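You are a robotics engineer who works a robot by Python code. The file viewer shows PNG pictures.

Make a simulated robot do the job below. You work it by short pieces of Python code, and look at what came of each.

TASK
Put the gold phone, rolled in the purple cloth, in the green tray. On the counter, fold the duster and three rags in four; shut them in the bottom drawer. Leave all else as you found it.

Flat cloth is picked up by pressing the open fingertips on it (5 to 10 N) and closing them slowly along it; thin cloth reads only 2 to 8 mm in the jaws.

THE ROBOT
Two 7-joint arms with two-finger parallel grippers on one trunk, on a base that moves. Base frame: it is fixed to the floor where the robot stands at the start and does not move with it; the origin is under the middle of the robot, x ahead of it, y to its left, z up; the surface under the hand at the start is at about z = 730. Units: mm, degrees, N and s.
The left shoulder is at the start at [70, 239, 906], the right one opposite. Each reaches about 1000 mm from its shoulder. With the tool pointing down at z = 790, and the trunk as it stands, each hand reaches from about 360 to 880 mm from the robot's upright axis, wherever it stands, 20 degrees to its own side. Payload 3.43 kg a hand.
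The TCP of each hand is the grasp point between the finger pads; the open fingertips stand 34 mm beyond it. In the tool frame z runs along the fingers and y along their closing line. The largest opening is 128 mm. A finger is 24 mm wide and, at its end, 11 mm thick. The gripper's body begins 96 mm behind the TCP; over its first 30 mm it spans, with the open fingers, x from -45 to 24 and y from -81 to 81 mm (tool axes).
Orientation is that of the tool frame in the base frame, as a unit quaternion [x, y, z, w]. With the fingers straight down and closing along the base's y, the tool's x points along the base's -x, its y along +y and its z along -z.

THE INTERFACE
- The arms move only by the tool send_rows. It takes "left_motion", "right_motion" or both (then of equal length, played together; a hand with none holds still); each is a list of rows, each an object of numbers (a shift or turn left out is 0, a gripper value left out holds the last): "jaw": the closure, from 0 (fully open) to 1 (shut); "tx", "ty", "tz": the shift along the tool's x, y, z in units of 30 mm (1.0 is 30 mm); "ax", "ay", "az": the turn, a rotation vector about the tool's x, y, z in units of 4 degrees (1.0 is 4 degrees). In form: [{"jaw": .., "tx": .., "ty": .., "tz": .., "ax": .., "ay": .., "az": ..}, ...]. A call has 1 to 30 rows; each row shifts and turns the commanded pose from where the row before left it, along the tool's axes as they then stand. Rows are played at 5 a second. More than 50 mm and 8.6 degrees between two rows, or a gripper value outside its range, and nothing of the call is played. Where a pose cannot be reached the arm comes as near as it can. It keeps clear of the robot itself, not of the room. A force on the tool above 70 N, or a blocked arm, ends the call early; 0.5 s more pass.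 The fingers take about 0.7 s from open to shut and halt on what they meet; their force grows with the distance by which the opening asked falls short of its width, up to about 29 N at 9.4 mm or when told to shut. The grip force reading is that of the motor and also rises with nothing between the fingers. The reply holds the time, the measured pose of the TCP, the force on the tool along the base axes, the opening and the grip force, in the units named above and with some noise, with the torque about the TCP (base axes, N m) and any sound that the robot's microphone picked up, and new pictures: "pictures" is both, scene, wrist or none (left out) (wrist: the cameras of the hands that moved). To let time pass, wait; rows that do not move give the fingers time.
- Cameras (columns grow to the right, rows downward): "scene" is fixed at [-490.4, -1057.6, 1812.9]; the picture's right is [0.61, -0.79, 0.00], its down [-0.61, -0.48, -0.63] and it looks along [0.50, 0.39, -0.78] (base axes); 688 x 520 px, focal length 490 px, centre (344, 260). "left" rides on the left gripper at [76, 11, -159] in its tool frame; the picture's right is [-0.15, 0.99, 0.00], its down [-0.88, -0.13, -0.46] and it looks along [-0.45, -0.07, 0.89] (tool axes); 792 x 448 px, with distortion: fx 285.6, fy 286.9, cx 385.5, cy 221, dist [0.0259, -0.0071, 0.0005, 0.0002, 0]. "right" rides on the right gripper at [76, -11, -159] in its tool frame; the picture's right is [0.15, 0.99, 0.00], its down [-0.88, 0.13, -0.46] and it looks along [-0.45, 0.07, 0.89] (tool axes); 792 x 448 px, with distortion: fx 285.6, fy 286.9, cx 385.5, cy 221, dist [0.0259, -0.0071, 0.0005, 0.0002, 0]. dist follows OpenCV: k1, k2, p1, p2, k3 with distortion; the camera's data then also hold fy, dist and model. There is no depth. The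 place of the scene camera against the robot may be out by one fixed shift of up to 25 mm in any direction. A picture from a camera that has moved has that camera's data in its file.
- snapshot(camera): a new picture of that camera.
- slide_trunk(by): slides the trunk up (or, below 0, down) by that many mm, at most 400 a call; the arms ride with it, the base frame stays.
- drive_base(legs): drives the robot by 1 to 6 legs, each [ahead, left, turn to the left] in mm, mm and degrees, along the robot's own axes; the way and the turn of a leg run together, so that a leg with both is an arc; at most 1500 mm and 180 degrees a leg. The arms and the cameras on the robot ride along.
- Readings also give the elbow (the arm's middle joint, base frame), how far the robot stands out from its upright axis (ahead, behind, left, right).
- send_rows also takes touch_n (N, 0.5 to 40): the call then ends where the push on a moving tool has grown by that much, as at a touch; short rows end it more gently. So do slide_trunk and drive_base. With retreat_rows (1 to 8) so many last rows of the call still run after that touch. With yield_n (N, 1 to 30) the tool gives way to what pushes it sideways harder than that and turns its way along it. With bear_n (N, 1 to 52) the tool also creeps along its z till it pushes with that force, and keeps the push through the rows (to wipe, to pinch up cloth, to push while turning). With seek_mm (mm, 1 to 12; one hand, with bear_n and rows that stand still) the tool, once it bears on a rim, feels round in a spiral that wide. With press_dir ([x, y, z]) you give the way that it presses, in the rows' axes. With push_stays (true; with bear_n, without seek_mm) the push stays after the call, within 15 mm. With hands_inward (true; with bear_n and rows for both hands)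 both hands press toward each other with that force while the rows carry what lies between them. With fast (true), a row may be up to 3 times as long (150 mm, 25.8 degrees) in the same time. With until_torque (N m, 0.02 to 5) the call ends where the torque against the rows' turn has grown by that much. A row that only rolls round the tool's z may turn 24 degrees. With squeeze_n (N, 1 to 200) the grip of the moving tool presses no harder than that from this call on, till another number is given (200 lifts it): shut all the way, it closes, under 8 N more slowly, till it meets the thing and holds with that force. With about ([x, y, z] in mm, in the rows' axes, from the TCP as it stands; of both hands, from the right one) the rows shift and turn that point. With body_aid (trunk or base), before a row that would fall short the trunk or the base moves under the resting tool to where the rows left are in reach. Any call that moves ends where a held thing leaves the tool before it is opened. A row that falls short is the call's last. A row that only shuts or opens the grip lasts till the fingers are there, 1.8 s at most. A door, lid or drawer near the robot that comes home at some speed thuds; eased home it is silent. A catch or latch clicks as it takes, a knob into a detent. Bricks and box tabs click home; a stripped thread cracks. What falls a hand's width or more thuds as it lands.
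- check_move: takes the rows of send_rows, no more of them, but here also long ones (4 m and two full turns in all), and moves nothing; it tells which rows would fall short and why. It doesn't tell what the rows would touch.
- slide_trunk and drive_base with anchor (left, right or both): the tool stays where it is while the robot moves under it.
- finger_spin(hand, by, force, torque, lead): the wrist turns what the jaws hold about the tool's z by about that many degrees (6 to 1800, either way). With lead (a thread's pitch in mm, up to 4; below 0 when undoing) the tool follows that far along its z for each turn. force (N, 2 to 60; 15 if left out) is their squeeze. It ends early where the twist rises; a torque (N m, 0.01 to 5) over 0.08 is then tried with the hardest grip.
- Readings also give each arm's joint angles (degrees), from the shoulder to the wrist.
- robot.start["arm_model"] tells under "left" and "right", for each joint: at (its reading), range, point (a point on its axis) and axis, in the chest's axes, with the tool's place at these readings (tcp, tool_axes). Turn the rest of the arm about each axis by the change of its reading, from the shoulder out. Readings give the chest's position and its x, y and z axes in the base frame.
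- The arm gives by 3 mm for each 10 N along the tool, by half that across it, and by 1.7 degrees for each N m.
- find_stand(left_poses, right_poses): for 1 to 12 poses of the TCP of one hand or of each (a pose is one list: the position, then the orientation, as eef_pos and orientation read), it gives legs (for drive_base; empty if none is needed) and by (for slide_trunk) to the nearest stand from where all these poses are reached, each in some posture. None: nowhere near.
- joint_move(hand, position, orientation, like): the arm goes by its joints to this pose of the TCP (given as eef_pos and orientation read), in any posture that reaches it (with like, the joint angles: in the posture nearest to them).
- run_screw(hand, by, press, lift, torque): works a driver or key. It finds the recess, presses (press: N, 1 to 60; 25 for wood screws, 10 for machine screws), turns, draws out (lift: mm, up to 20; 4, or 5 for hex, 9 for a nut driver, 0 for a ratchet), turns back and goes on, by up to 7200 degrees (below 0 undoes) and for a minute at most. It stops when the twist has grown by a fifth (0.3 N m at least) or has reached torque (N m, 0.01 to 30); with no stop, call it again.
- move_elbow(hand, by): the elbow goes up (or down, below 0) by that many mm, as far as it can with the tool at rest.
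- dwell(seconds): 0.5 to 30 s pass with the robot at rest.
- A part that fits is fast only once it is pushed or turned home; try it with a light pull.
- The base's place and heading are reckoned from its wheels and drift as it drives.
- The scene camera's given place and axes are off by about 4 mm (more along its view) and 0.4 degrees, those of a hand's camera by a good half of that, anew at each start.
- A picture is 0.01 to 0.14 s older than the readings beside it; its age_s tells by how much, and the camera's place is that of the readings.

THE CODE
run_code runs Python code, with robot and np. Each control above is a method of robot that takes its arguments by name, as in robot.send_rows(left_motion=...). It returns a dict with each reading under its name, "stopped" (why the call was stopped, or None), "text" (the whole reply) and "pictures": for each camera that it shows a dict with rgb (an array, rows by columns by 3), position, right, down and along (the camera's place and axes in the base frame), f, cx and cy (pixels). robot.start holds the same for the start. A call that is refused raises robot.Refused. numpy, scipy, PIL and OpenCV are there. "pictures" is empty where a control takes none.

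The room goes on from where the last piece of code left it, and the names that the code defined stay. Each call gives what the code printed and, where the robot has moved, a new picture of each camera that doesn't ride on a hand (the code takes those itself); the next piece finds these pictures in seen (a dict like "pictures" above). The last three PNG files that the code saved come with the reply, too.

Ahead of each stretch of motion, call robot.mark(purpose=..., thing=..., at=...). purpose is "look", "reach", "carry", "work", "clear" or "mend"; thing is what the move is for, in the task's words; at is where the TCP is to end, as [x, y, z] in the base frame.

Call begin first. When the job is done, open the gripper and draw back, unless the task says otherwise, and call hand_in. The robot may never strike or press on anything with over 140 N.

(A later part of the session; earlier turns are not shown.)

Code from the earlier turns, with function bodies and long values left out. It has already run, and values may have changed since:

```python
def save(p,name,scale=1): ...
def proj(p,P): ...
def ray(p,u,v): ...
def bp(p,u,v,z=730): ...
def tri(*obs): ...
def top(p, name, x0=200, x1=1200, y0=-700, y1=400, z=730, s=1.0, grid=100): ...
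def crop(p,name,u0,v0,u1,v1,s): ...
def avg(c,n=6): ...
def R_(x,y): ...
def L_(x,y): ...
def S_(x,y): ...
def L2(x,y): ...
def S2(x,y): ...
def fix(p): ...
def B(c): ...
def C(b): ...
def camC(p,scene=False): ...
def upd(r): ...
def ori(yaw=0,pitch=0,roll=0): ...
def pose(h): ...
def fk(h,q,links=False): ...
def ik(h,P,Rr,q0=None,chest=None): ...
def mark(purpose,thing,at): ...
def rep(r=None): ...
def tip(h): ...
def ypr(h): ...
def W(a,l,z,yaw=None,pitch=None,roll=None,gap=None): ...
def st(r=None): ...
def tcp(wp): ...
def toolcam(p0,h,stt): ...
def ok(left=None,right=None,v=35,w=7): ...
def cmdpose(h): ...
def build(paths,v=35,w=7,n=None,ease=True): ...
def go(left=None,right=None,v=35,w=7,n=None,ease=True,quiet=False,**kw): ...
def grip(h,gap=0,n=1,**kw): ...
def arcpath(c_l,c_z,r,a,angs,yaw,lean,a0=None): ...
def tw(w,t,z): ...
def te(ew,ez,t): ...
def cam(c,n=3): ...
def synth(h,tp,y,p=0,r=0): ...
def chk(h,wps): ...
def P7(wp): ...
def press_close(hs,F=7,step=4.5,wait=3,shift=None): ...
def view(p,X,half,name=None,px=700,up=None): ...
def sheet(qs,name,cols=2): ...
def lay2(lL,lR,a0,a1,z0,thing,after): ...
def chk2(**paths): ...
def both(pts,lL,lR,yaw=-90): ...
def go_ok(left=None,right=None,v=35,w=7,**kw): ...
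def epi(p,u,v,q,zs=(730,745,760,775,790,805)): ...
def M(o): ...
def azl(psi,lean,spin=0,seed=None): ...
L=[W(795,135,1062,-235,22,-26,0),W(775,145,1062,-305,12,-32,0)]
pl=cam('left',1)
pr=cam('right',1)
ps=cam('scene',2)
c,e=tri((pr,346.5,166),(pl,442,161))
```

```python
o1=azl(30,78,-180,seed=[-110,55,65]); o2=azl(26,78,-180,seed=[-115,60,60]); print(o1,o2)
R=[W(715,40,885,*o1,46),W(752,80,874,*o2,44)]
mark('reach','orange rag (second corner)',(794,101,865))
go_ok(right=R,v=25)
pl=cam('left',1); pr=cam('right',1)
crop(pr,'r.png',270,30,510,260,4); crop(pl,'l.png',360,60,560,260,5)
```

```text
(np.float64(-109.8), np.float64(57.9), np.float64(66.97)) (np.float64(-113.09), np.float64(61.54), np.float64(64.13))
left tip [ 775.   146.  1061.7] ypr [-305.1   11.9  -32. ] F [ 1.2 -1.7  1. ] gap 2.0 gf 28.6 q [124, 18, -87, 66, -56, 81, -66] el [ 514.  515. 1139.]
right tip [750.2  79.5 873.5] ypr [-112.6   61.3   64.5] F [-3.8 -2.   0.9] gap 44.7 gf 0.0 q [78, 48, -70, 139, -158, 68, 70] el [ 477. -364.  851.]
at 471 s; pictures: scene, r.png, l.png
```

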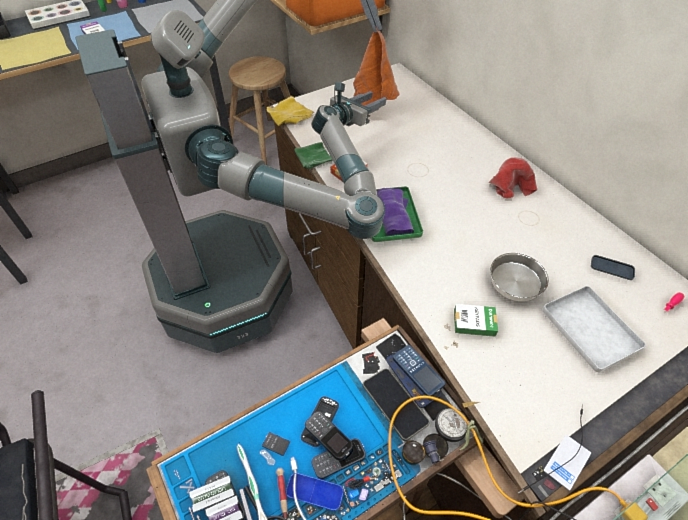

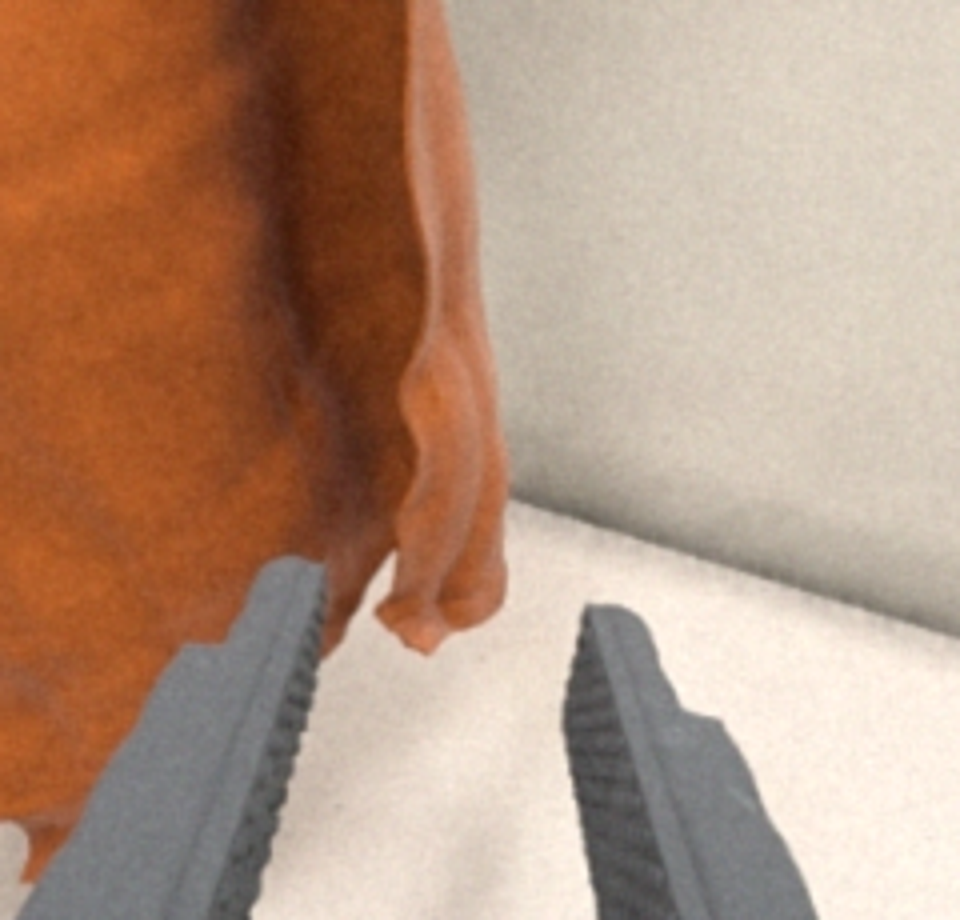

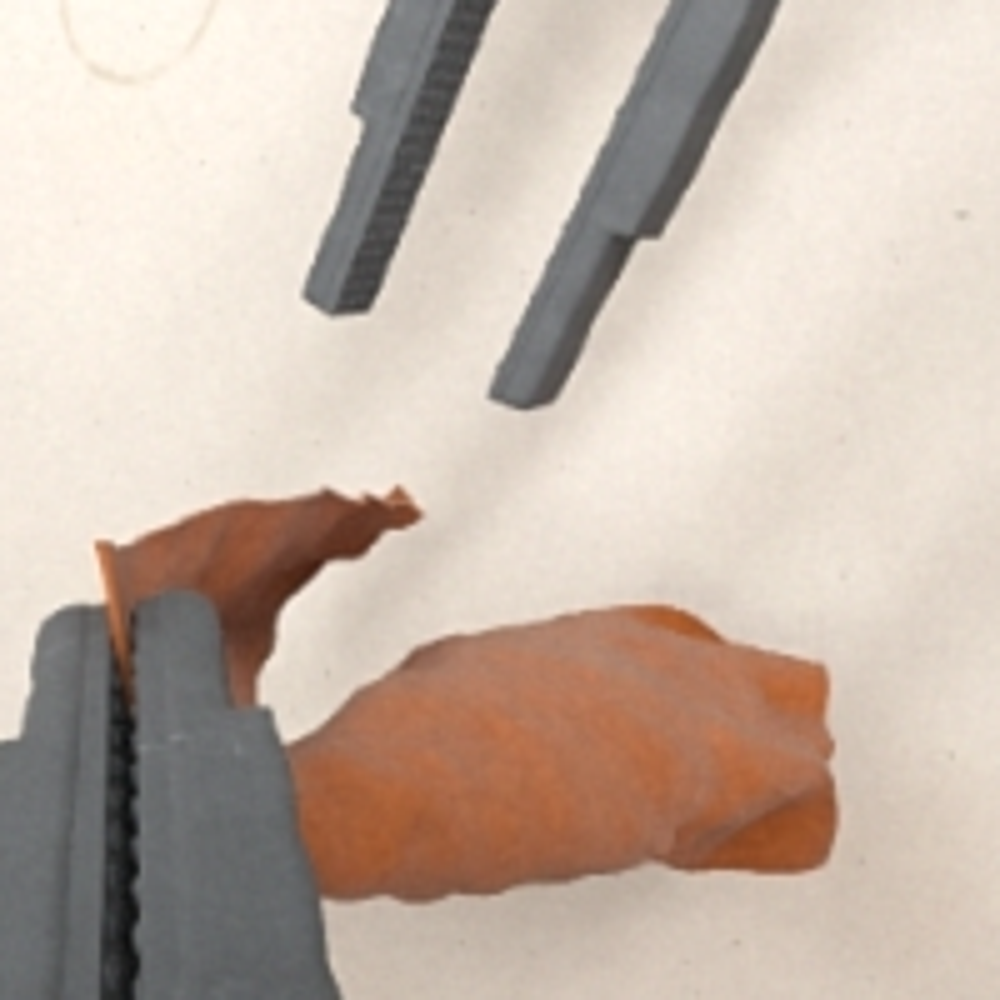

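```python
c1,e1=tri((pr,377,193.5),(pl,440,157.5)); c2,e2=tri((pr,364,183.5),(pl,444.6,162.6)); print(c1,e1,c2,e2)
T=np.array([800,101,866.])
go_ok(right=[W(*T,*o2,40)],v=16)
grip('right',0,2); st()
pl=cam('left',1); pr=cam('right',1)
crop(pr,'r.png',270,30,510,260,4); crop(pl,'l.png',360,60,560,260,5)
```

```text
[780.2  95.3 849.7] [0.14582258720199845, 0.06988001339613621] [776.7 106.8 856.7] [0.5295276682324339, 0.3130636044707853]
left tip [ 775.3  145.7 1061.8] ypr [-305.1   11.9  -32. ] F [ 1.4 -1.7  0.9] gap 2.0 gf 29.2 q [124, 18, -87, 66, -56, 81, -66] el [ 513.  514. 1138.]
right tip [798.6 100.6 866.3] ypr [-113.    61.7   64.2] F [-4.2 -2.3  1.2] gap 41.7 gf 0.1 q [78, 44, -71, 130, -160, 65, 68] el [ 500. -338.  845.]
right gap 2.0 gf 28.8 None
left tip [ 775.3  145.9 1061.7] ypr [-305.1   11.9  -32. ] F [ 1.3 -1.7  0.8] gap 2.0 gf 28.9 q [124, 18, -87, 66, -56, 81, -66] el [ 513.  514. 1138.]
right tip [798.8 100.5 866. ] ypr [-113.3   61.7   64. ] F [-4.  -2.3  1.2] gap 2.0 gf 28.8 q [78, 44, -71, 130, -160, 64, 68] el [ 500. -338.  845.]
at 474 s; pictures: scene, r.png, l.png
```

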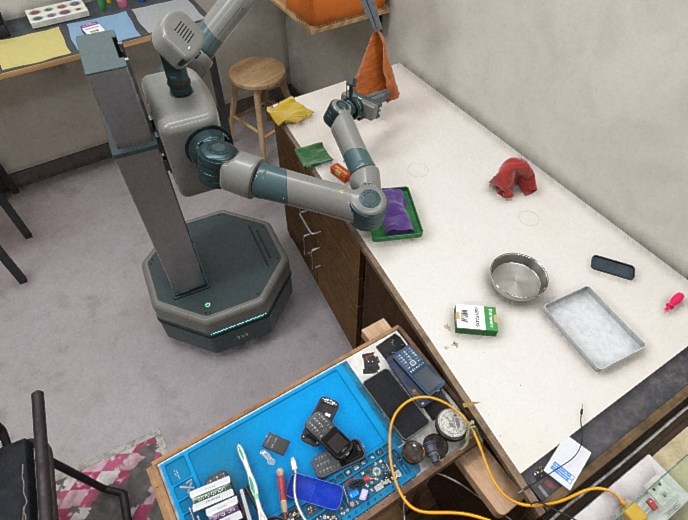

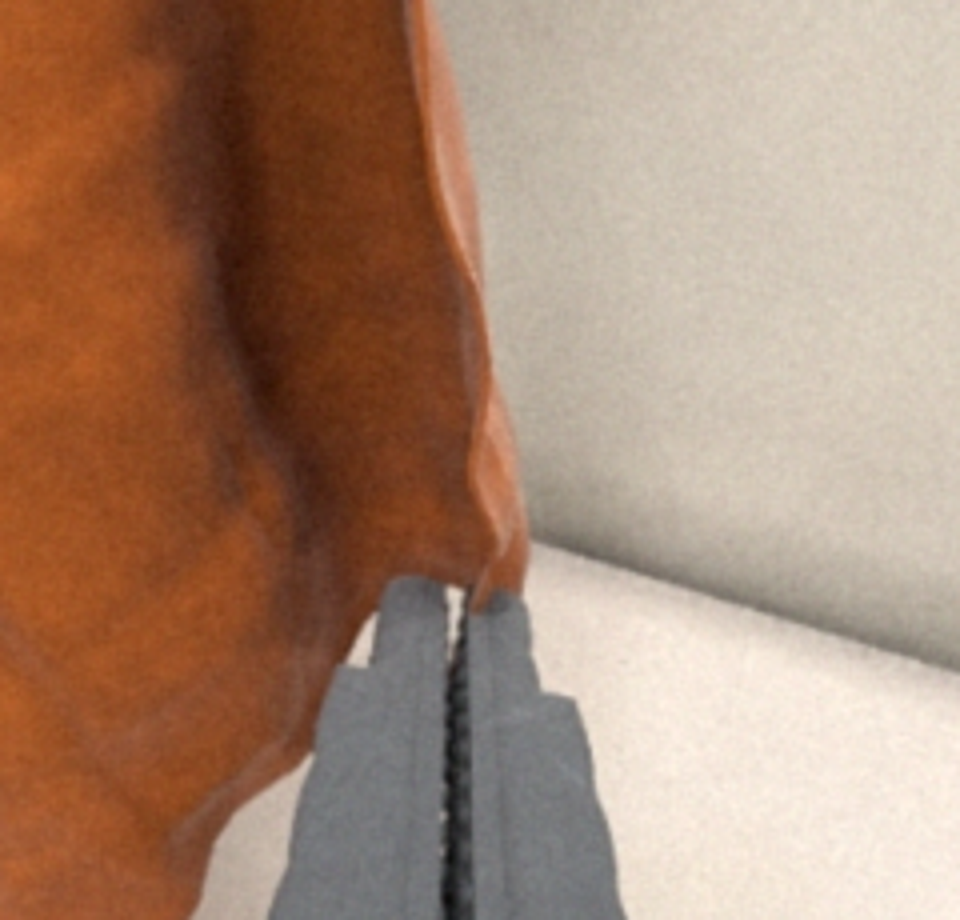

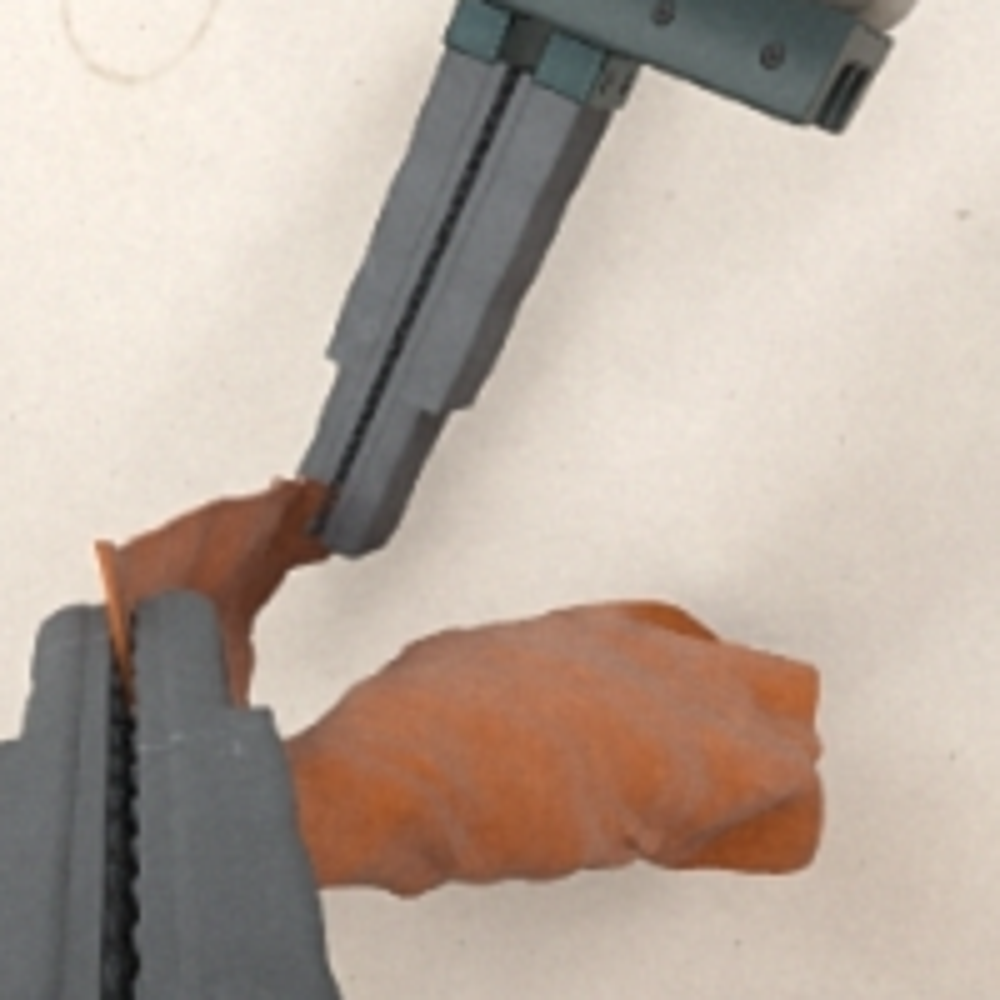

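```python
m0=np.array([787,123,964.]); m1=np.array([730,125,1005.])
d0=np.array([-23.5,45.4,195.7]); d0/=np.linalg.norm(d0); d1=np.array([0,1.,0])
L=[];R=[]
oL0=np.array([-305,12,-32.]); oL1=np.array([-270,14,-38.]); oR0=np.array(o2); oR1=np.array([-90,14,8.])
for s in (0.25,0.5,0.75,1):
    d=(1-s)*d0+s*d1; d/=np.linalg.norm(d); m=(1-s)*m0+s*m1; D=196 if s<1 else 200
    L.append(W(*(m+d*D/2),*((1-s)*oL0+s*oL1),0)); R.append(W(*(m-d*D/2),*((1-s)*oR0+s*oR1),0))
print(np.round(L),np.round(R))
print(ok(left=L,right=R,v=22,w=5))
```

```text
[[ 763.  172. 1059. -296.   12.  -34.    0.]
 [ 751.  201. 1045. -288.   13.  -35.    0.]
 [ 741.  218. 1023. -279.   14.  -36.    0.]
 [ 730.  225. 1005. -270.   14.  -38.    0.]] [[ 783.   75.  890. -107.   50.   50.    0.]
 [ 766.   47.  924. -102.   38.   36.    0.]
 [ 748.   31.  967.  -96.   26.   22.    0.]
 [ 730.   25. 1005.  -90.   14.    8.    0.]]
True
at 476 s; pictures: scene
```

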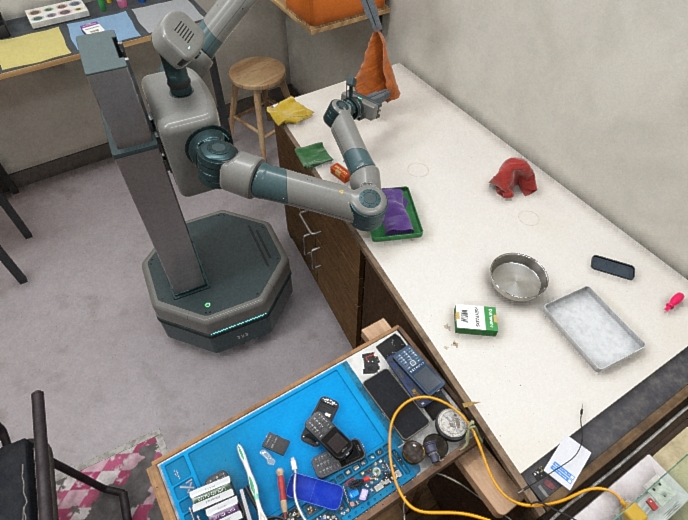

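```python
for i,dz in enumerate((12,22,22,0)):
    L[i][2]+=dz; R[i][2]+=dz
mark('work','orange rag (spread)',(730,125,1005))
go_ok(left=L,right=R,v=24,w=5)
pl=cam('left',1); pr=cam('right',1); ps=cam('scene',2)
save(pr,'r.png',1.5); save(pl,'l.png',1.5); view(ps,(730,125,890),200,'s.png')
```

```text
left tip [ 729.2  225.2 1004.7] ypr [-269.7   13.9  -38.2] F [ 0.7 -3.8  0.7] gap 2.0 gf 29.4 q [124, 37, -93, 93, -55, 66, -27] el [ 468.  644. 1107.]
right tip [ 728.8   25.9 1006.4] ypr [-90.   14.    7.9] F [-0.7  1.2  0.7] gap 2.0 gf 29.6 q [121, 32, -81, 86, -72, 102, -29] el [ 497. -261. 1110.]
at 481 s; pictures: scene, r.png, l.png, s.png
```

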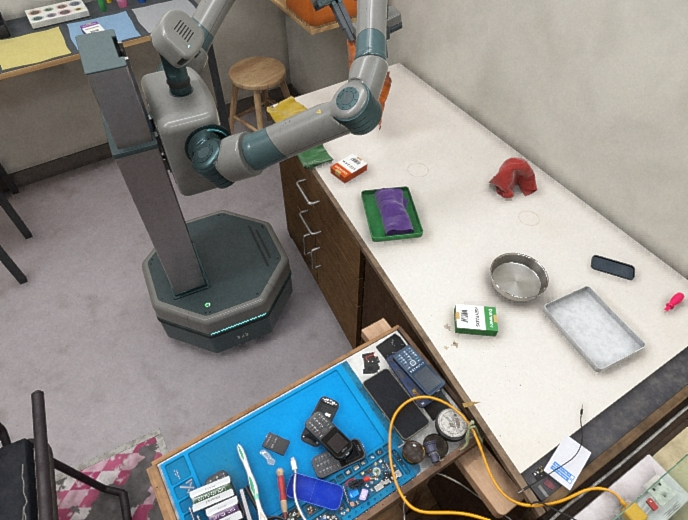

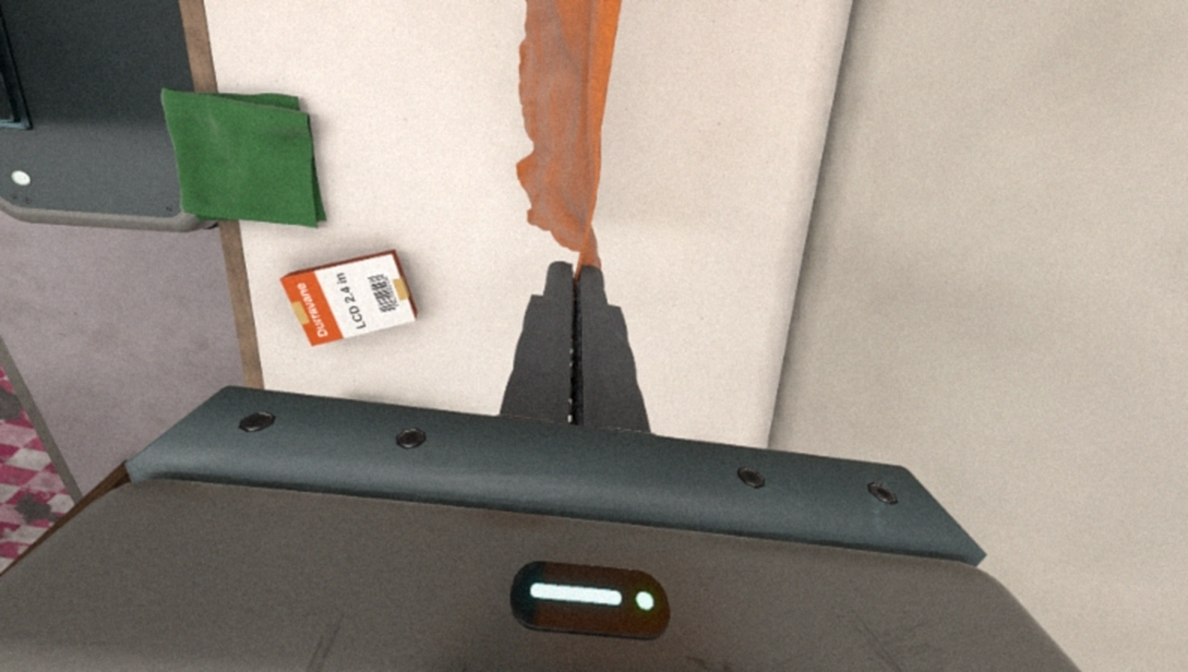

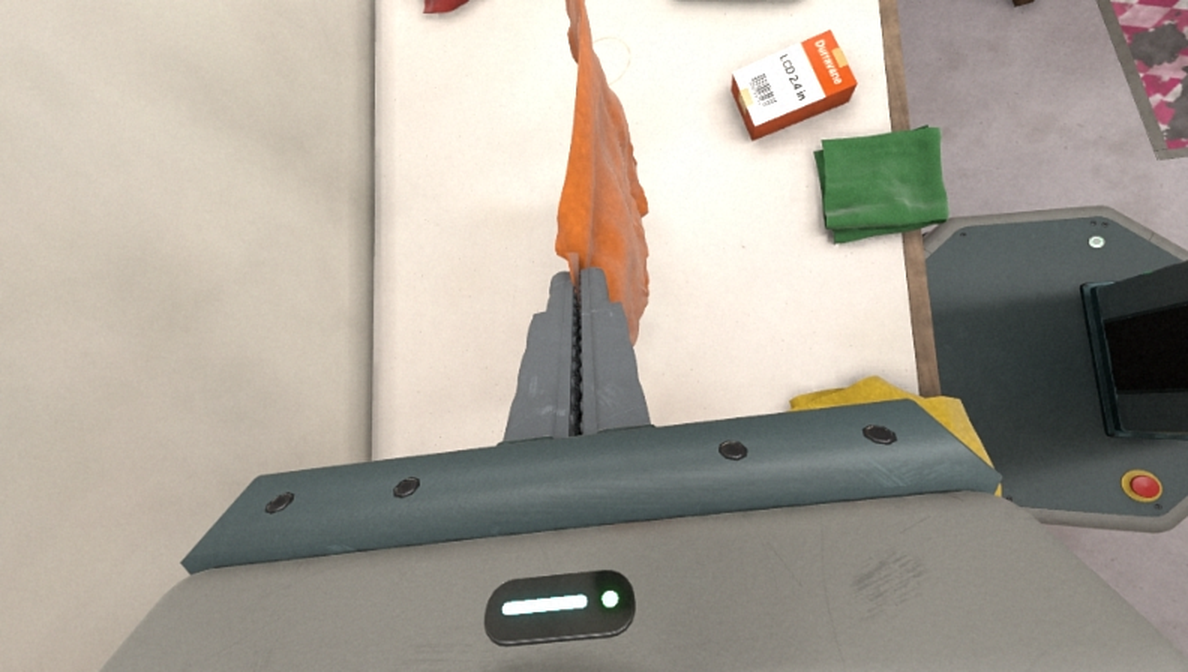

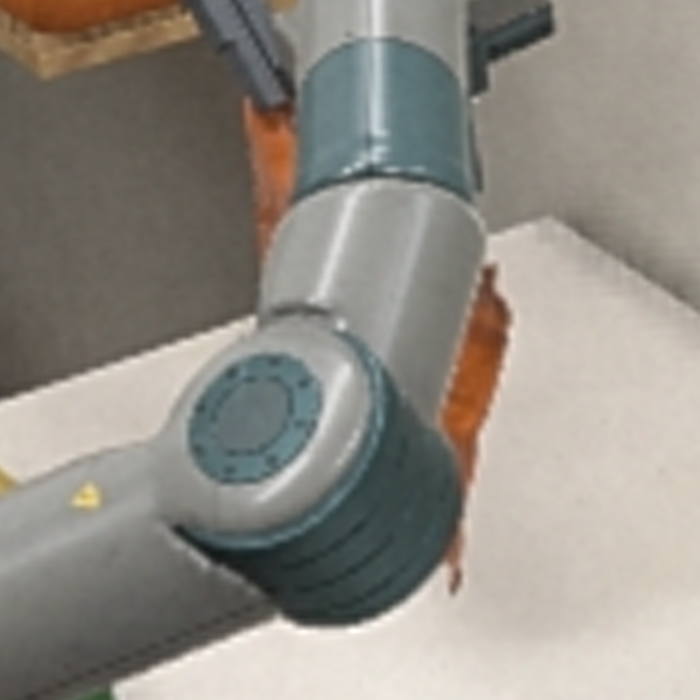

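```python
crop(ps,'s.png',360,90,410,150,10)
print(tri((pr,350.5,147),(ps,381.5,132)))
for z in (760,780,800): print(z,np.round(bp(pr,350.5,147,z)),np.round(proj(ps,bp(pr,350.5,147,z)),1))
mark('carry','orange rag',(700,-10,1005))
r=robot.drive_base(legs=[[-35,-160,0]]); upd(r); print(r['stopped'],r['robot x, y, heading'],C(np.array([*r['robot x, y, heading'][:2],0]))); st()
```

```text
(array([747.9,  27. , 763. ]), [3.867470645192397, 1.7139736518710418])
760 [743.  29. 760.] [378.2 133.1]
780 [740.  31. 780.] [377.5 128.2]
800 [737.  33. 800.] [376.7 123.1]
None [62.0, -18.6, -25.8] [63.8 10.9  0. ]
left tip [ 693.1   62.3 1005.3] ypr [-269.9   14.   -38.1] F [ 1.4 -3.7  0.7] gap 2.0 gf 28.9 q [124, 37, -93, 93, -55, 66, -27] el [ 433.  483. 1107.]
right tip [ 693.  -136.8 1006.6] ypr [-90.   14.    7.9] F [-0.5  2.2  0.4] gap 2.0 gf 28.9 q [121, 32, -81, 86, -72, 102, -29] el [ 460. -423. 1110.]
at 483 s; pictures: scene, s.png
```

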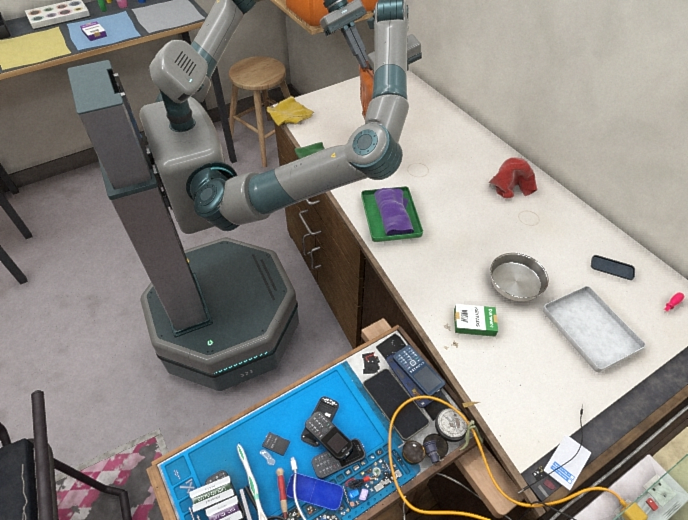

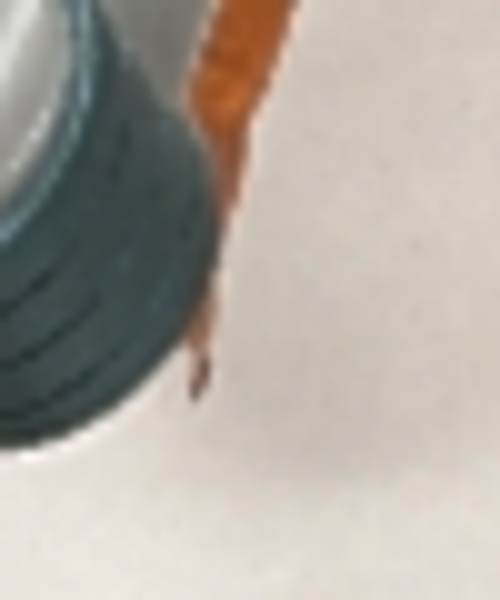

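```python
def pair(pts,lL,lR,rl=-36,rr=8,yl=-270):
    return [W(a,lL,z,yl,p,rl,0) for a,z,p in pts],[W(a,lR,z,-90,p,rr,0) for a,z,p in pts]
L,R=pair([(695,995,14),(725,960,12),(775,912,12),(835,854,14)],150,-49)
L[0][1]=130; R[0][1]=-69
mark('work','orange rag (first fold)',(835,50,854))
go_ok(left=L,right=R,v=20)
pl=cam('left',1); pr=cam('right',1); ps=cam('scene',2)
top(pr,'t.png',660,900,-120,220,733,2.5,20); top(pl,'t2.png',660,900,-120,220,733,2.5,20); save(pr,'r.png',1.5)
```

```text
left tip [835.3 150.7 853.5] ypr [-270.    14.1  -36. ] F [ 1.  -2.6  1.3] gap 2.0 gf 28.4 q [107, 36, -94, 74, -59, 66, -51] el [ 481.  479. 1009.]
right tip [835.6 -47.  854.5] ypr [-89.9  14.    8.2] F [-0.9  1.   0.6] gap 2.0 gf 29.4 q [107, 17, -87, 66, -84, 88, -38] el [ 537. -320. 1031.]
at 488 s; pictures: scene, t.png, t2.png, r.png
```

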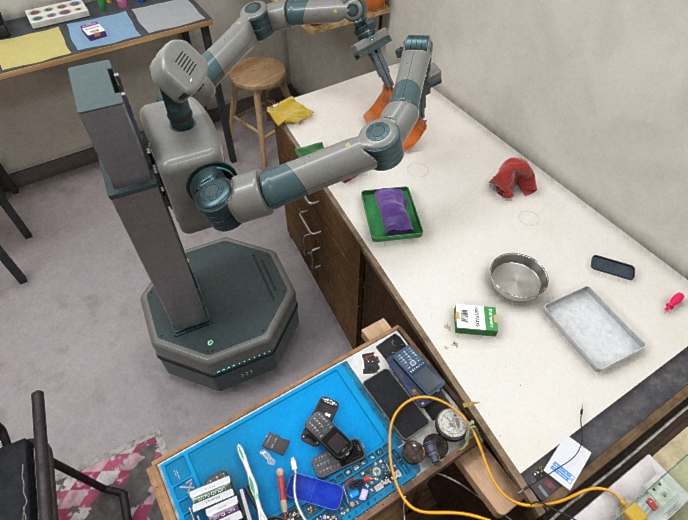

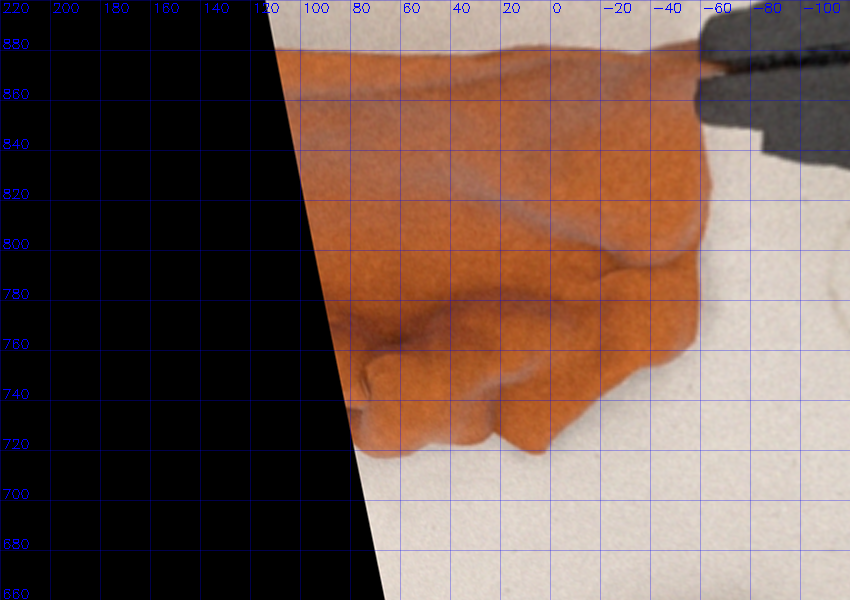

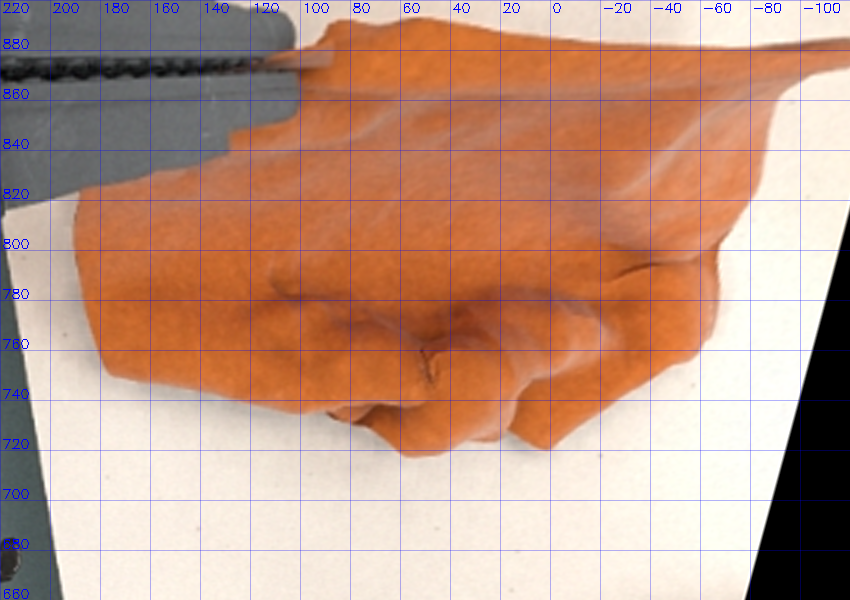

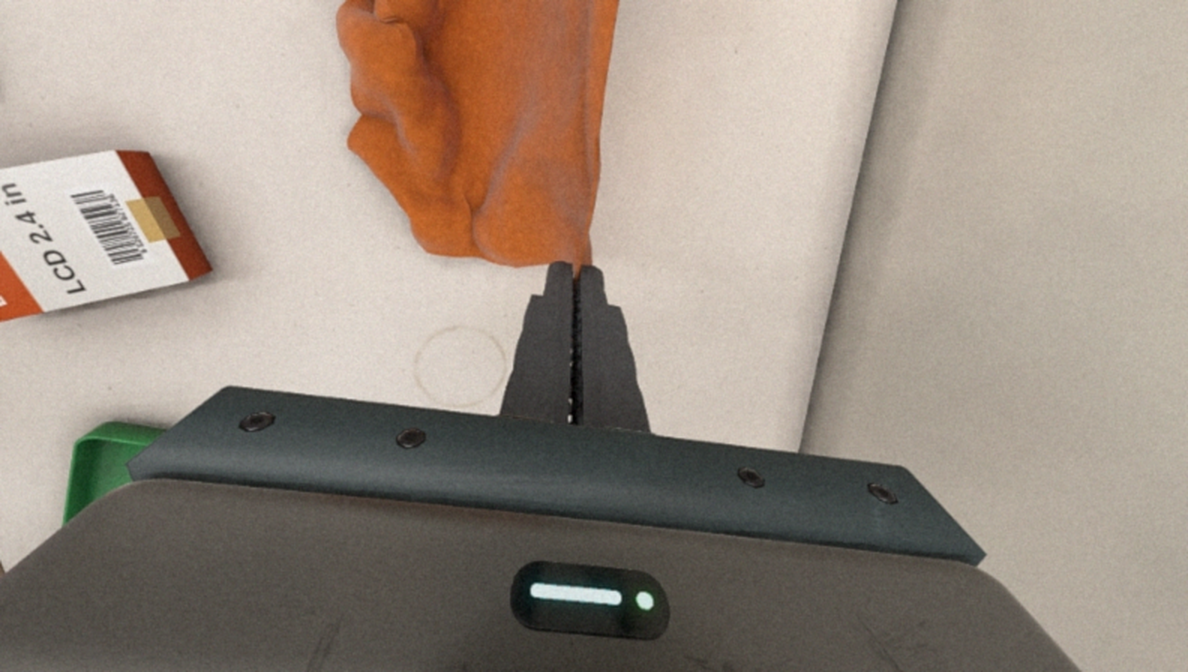

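```python
pl=cam('left',3); pr=cam('right',3); ps=cam('scene',5)
view(pl,(770,55,740),140,'l.png',px=1000); view(pr,(770,30,740),110,'r.png',px=900); view(ps,(790,50,780),170,'s.png')
```

```text
at 488 s; pictures: l.png, r.png, s.png
```

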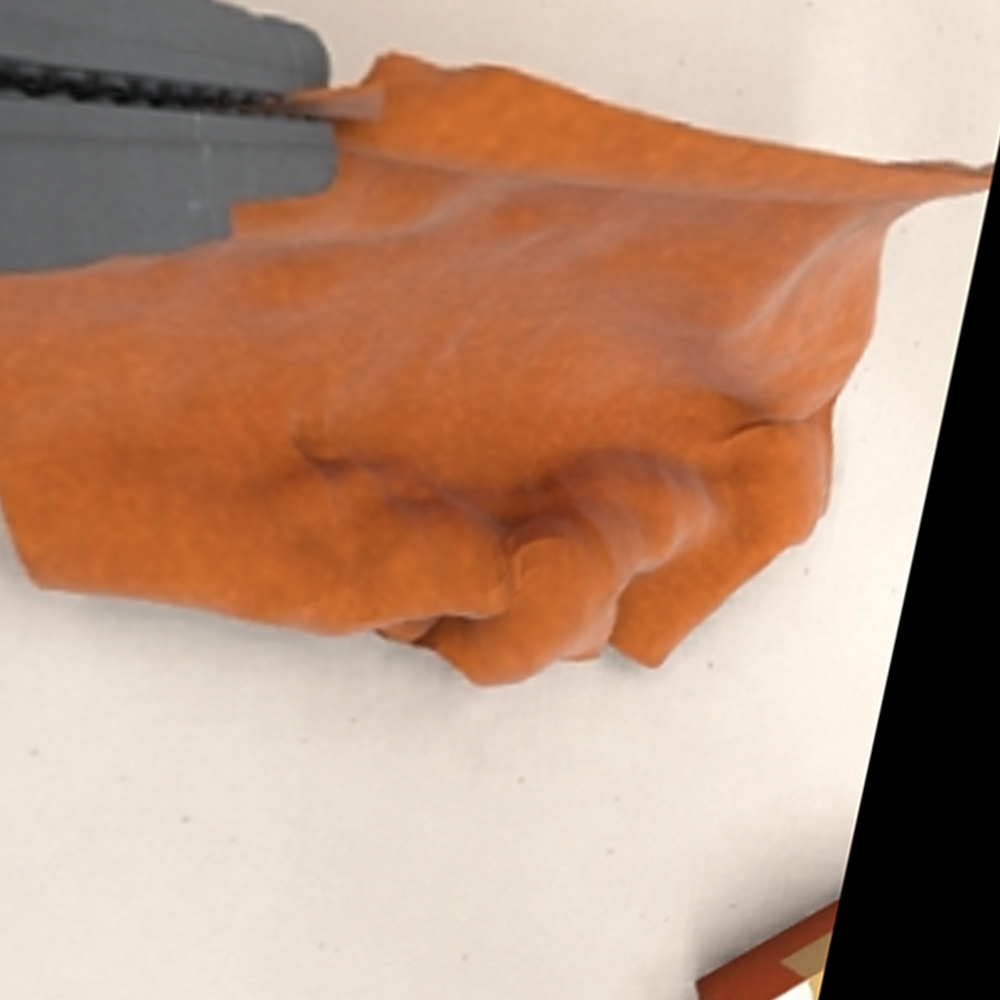

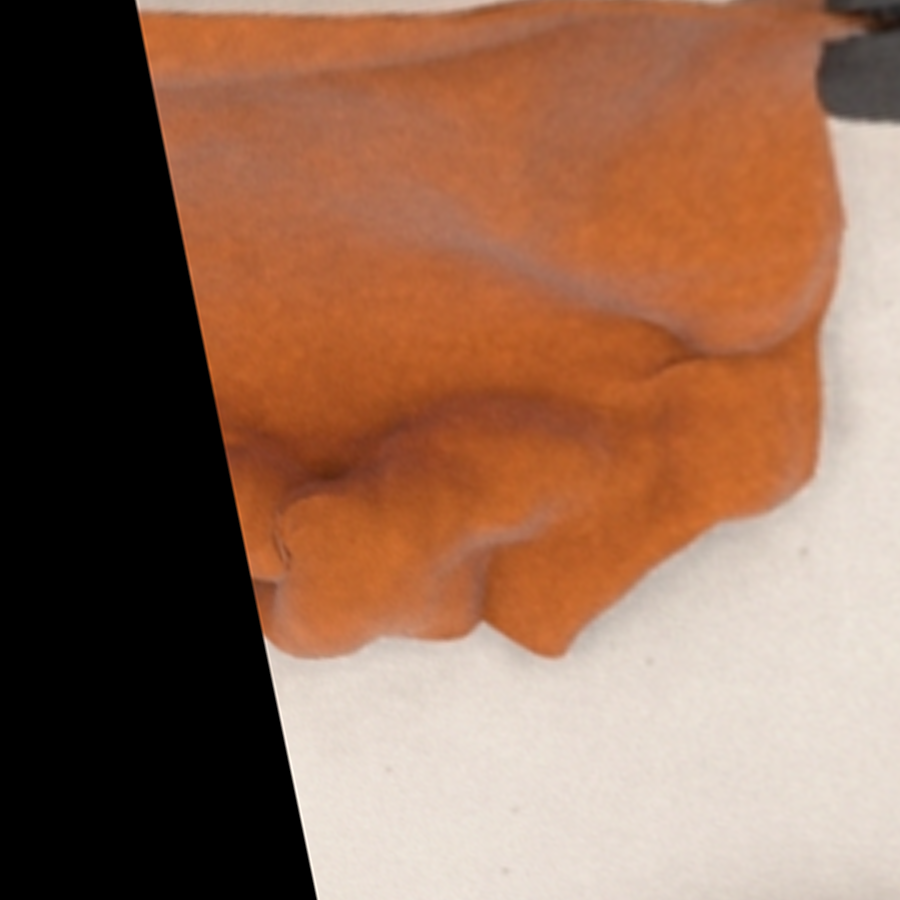

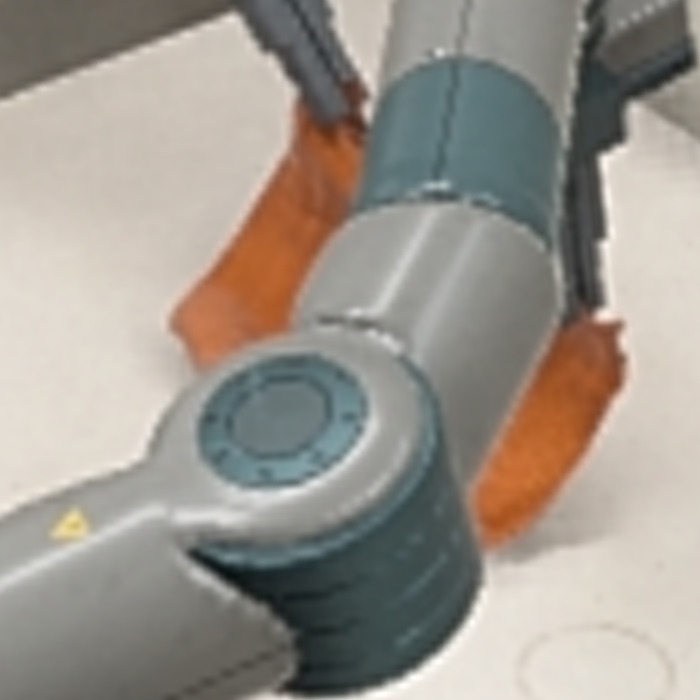

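```python
L,R=pair([(805,915,14),(745,975,14),(670,985,12)],190,-9)
L[0][1]=160;R[0][1]=-39;L[1][1]=178;R[1][1]=-21
mark('mend','orange rag (first fold)',(670,90,985))
go_ok(left=L,right=R,v=30)
pl=cam('left',1); pr=cam('right',1); ps=cam('scene',2)
view(pl,(680,90,780),150,'l.png',px=900); view(pr,(680,90,780),150,'r.png',px=900); view(ps,(680,90,860),190,'s.png')
```

```text
left tip [670.6 189.2 985. ] ypr [-270.1   12.1  -36. ] F [ 1.4 -2.8  0.9] gap 2.0 gf 29.1 q [123, 50, -92, 95, -53, 75, -37] el [ 383.  557. 1071.]
right tip [669.3  -8.9 983.9] ypr [-90.   12.2   7.9] F [-0.3  0.9  0.4] gap 2.0 gf 29.3 q [120, 19, -81, 85, -71, 98, -18] el [ 492. -337. 1120.]
at 491 s; pictures: scene, l.png, r.png, s.png
```

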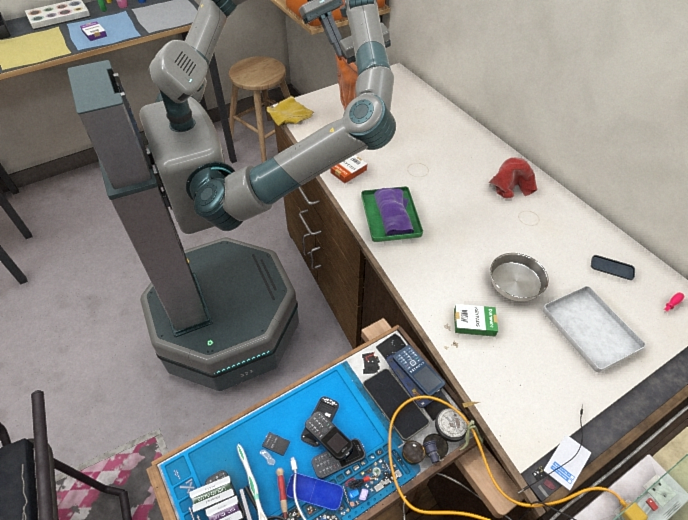

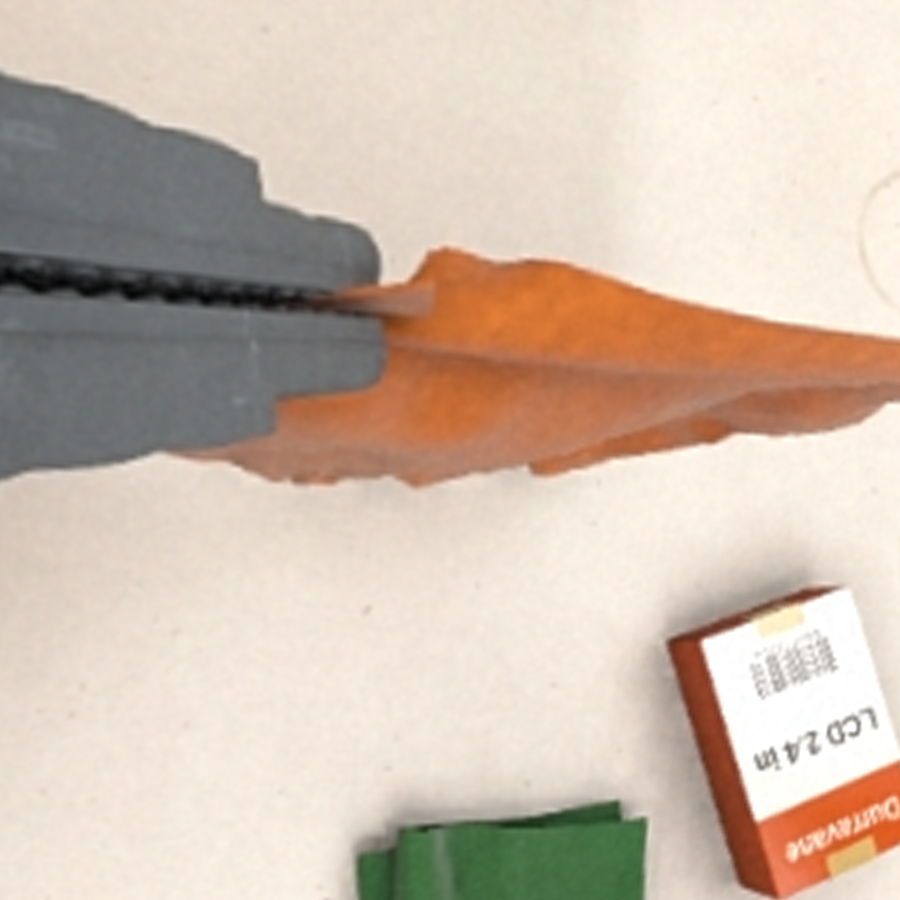

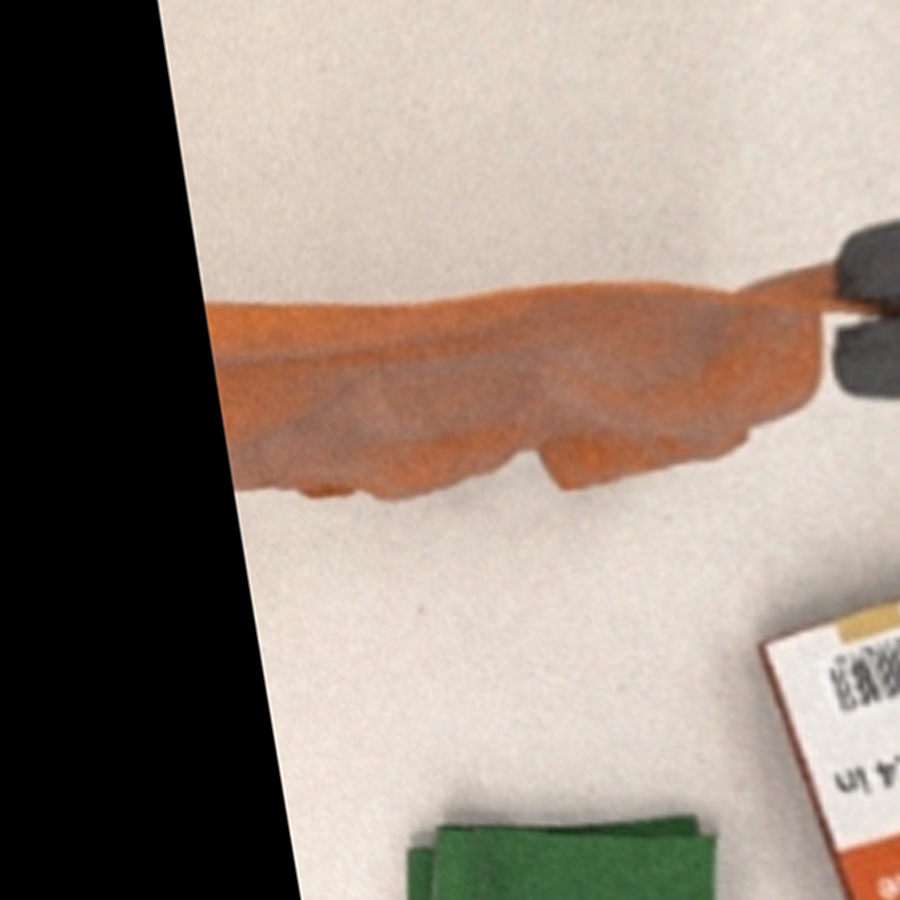

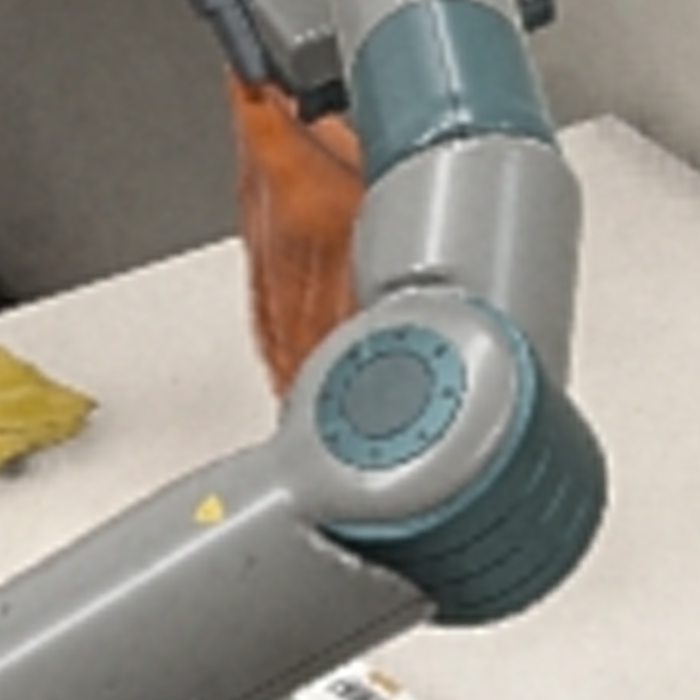

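```python
def pts_body(wp,h='left'):
    Rm=ori(*wp[3:6]).as_matrix(); T=np.array(wp[:3],float); g=wp[6] if wp[6] is not None else 0
    P=[(x,y,z) for x in(-45,24) for y in(-81,81) for z in(-130,-160)]
    P+=[(x,y,z) for x in(60,100) for y in(-25,25) for z in(-175,-215)]
    P+=[(x,y,-270) for x in(-50,50) for y in(-50,50)]
    return np.array([T+Rm@np.array(p) for p in P])
def low(wp):
    P=pts_body(wp); return np.round(P[np.argmin(P[:,2])])
pts=[(790,985,12),(862,975,14),(830,953,16),(790,942,20),(738,905,25),(700,852,30)]
L,R=pair(pts,190,-9)
L2,R2=pair([(660,795,38),(625,757,44),(612,742,45)],190,-9,rl=-28)
print(low(L2[-1]),low(R2[-1]))
print(chk2(left=L+L2,right=R+R2))
```

```text
[463. 246. 751.] [463. -58. 770.]
left hand would fall short: row 8, 9 (row 8: joint 4 at its end (1 is at the shoulder); short by 4.0 mm and 1.0 degrees; the last pose is in reach with the trunk moved by -150.0 mm; with body_aid the robot looks for a place from which the rows are in reach)
at 493 s; pictures: scene
```

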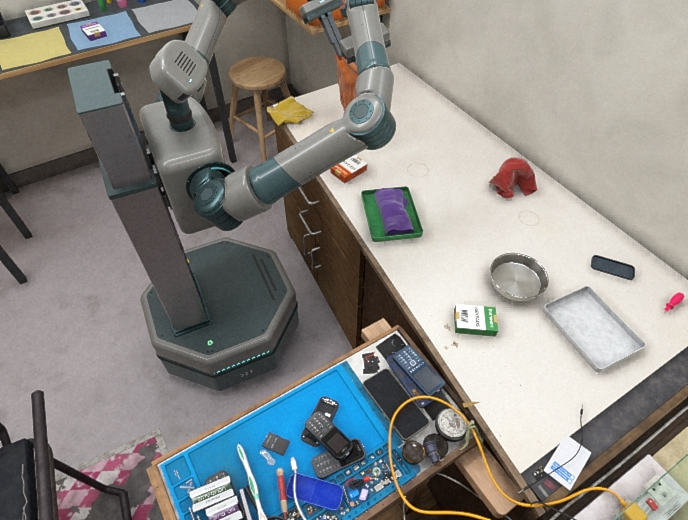

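```python
pts=[(800,985,12),(880,975,18),(850,953,20),(810,942,22),(758,905,26),(720,852,30)]
L,R=pair(pts,215,16,rl=-32)
mark('mend','orange rag (lay flat)',(720,115,852))
go_ok(left=L,right=R,v=28)
pl=cam('left',2); pr=cam('right',2); ps=cam('scene',3)
top(pr,'t.png',700,940,-60,280,733,2.5,20); top(pl,'t2.png',700,940,-60,280,733,2.5,20); view(ps,(800,110,780),170,'s.png')
```

```text
left tip [719.6 214.4 852.5] ypr [-269.7   29.9  -32. ] F [ 0.8 -3.2  1. ] gap 2.0 gf 29.4 q [117, 57, -102, 114, -83, 53, -23] el [ 364.  595. 1018.]
right tip [719.9  16.  852. ] ypr [-89.8  29.8   8.1] F [-1.7  0.6  1.1] gap 2.0 gf 28.8 q [113, 21, -92, 105, -97, 81, -2] el [ 516. -349. 1069.]
at 497 s; pictures: scene, t.png, t2.png, s.png
```

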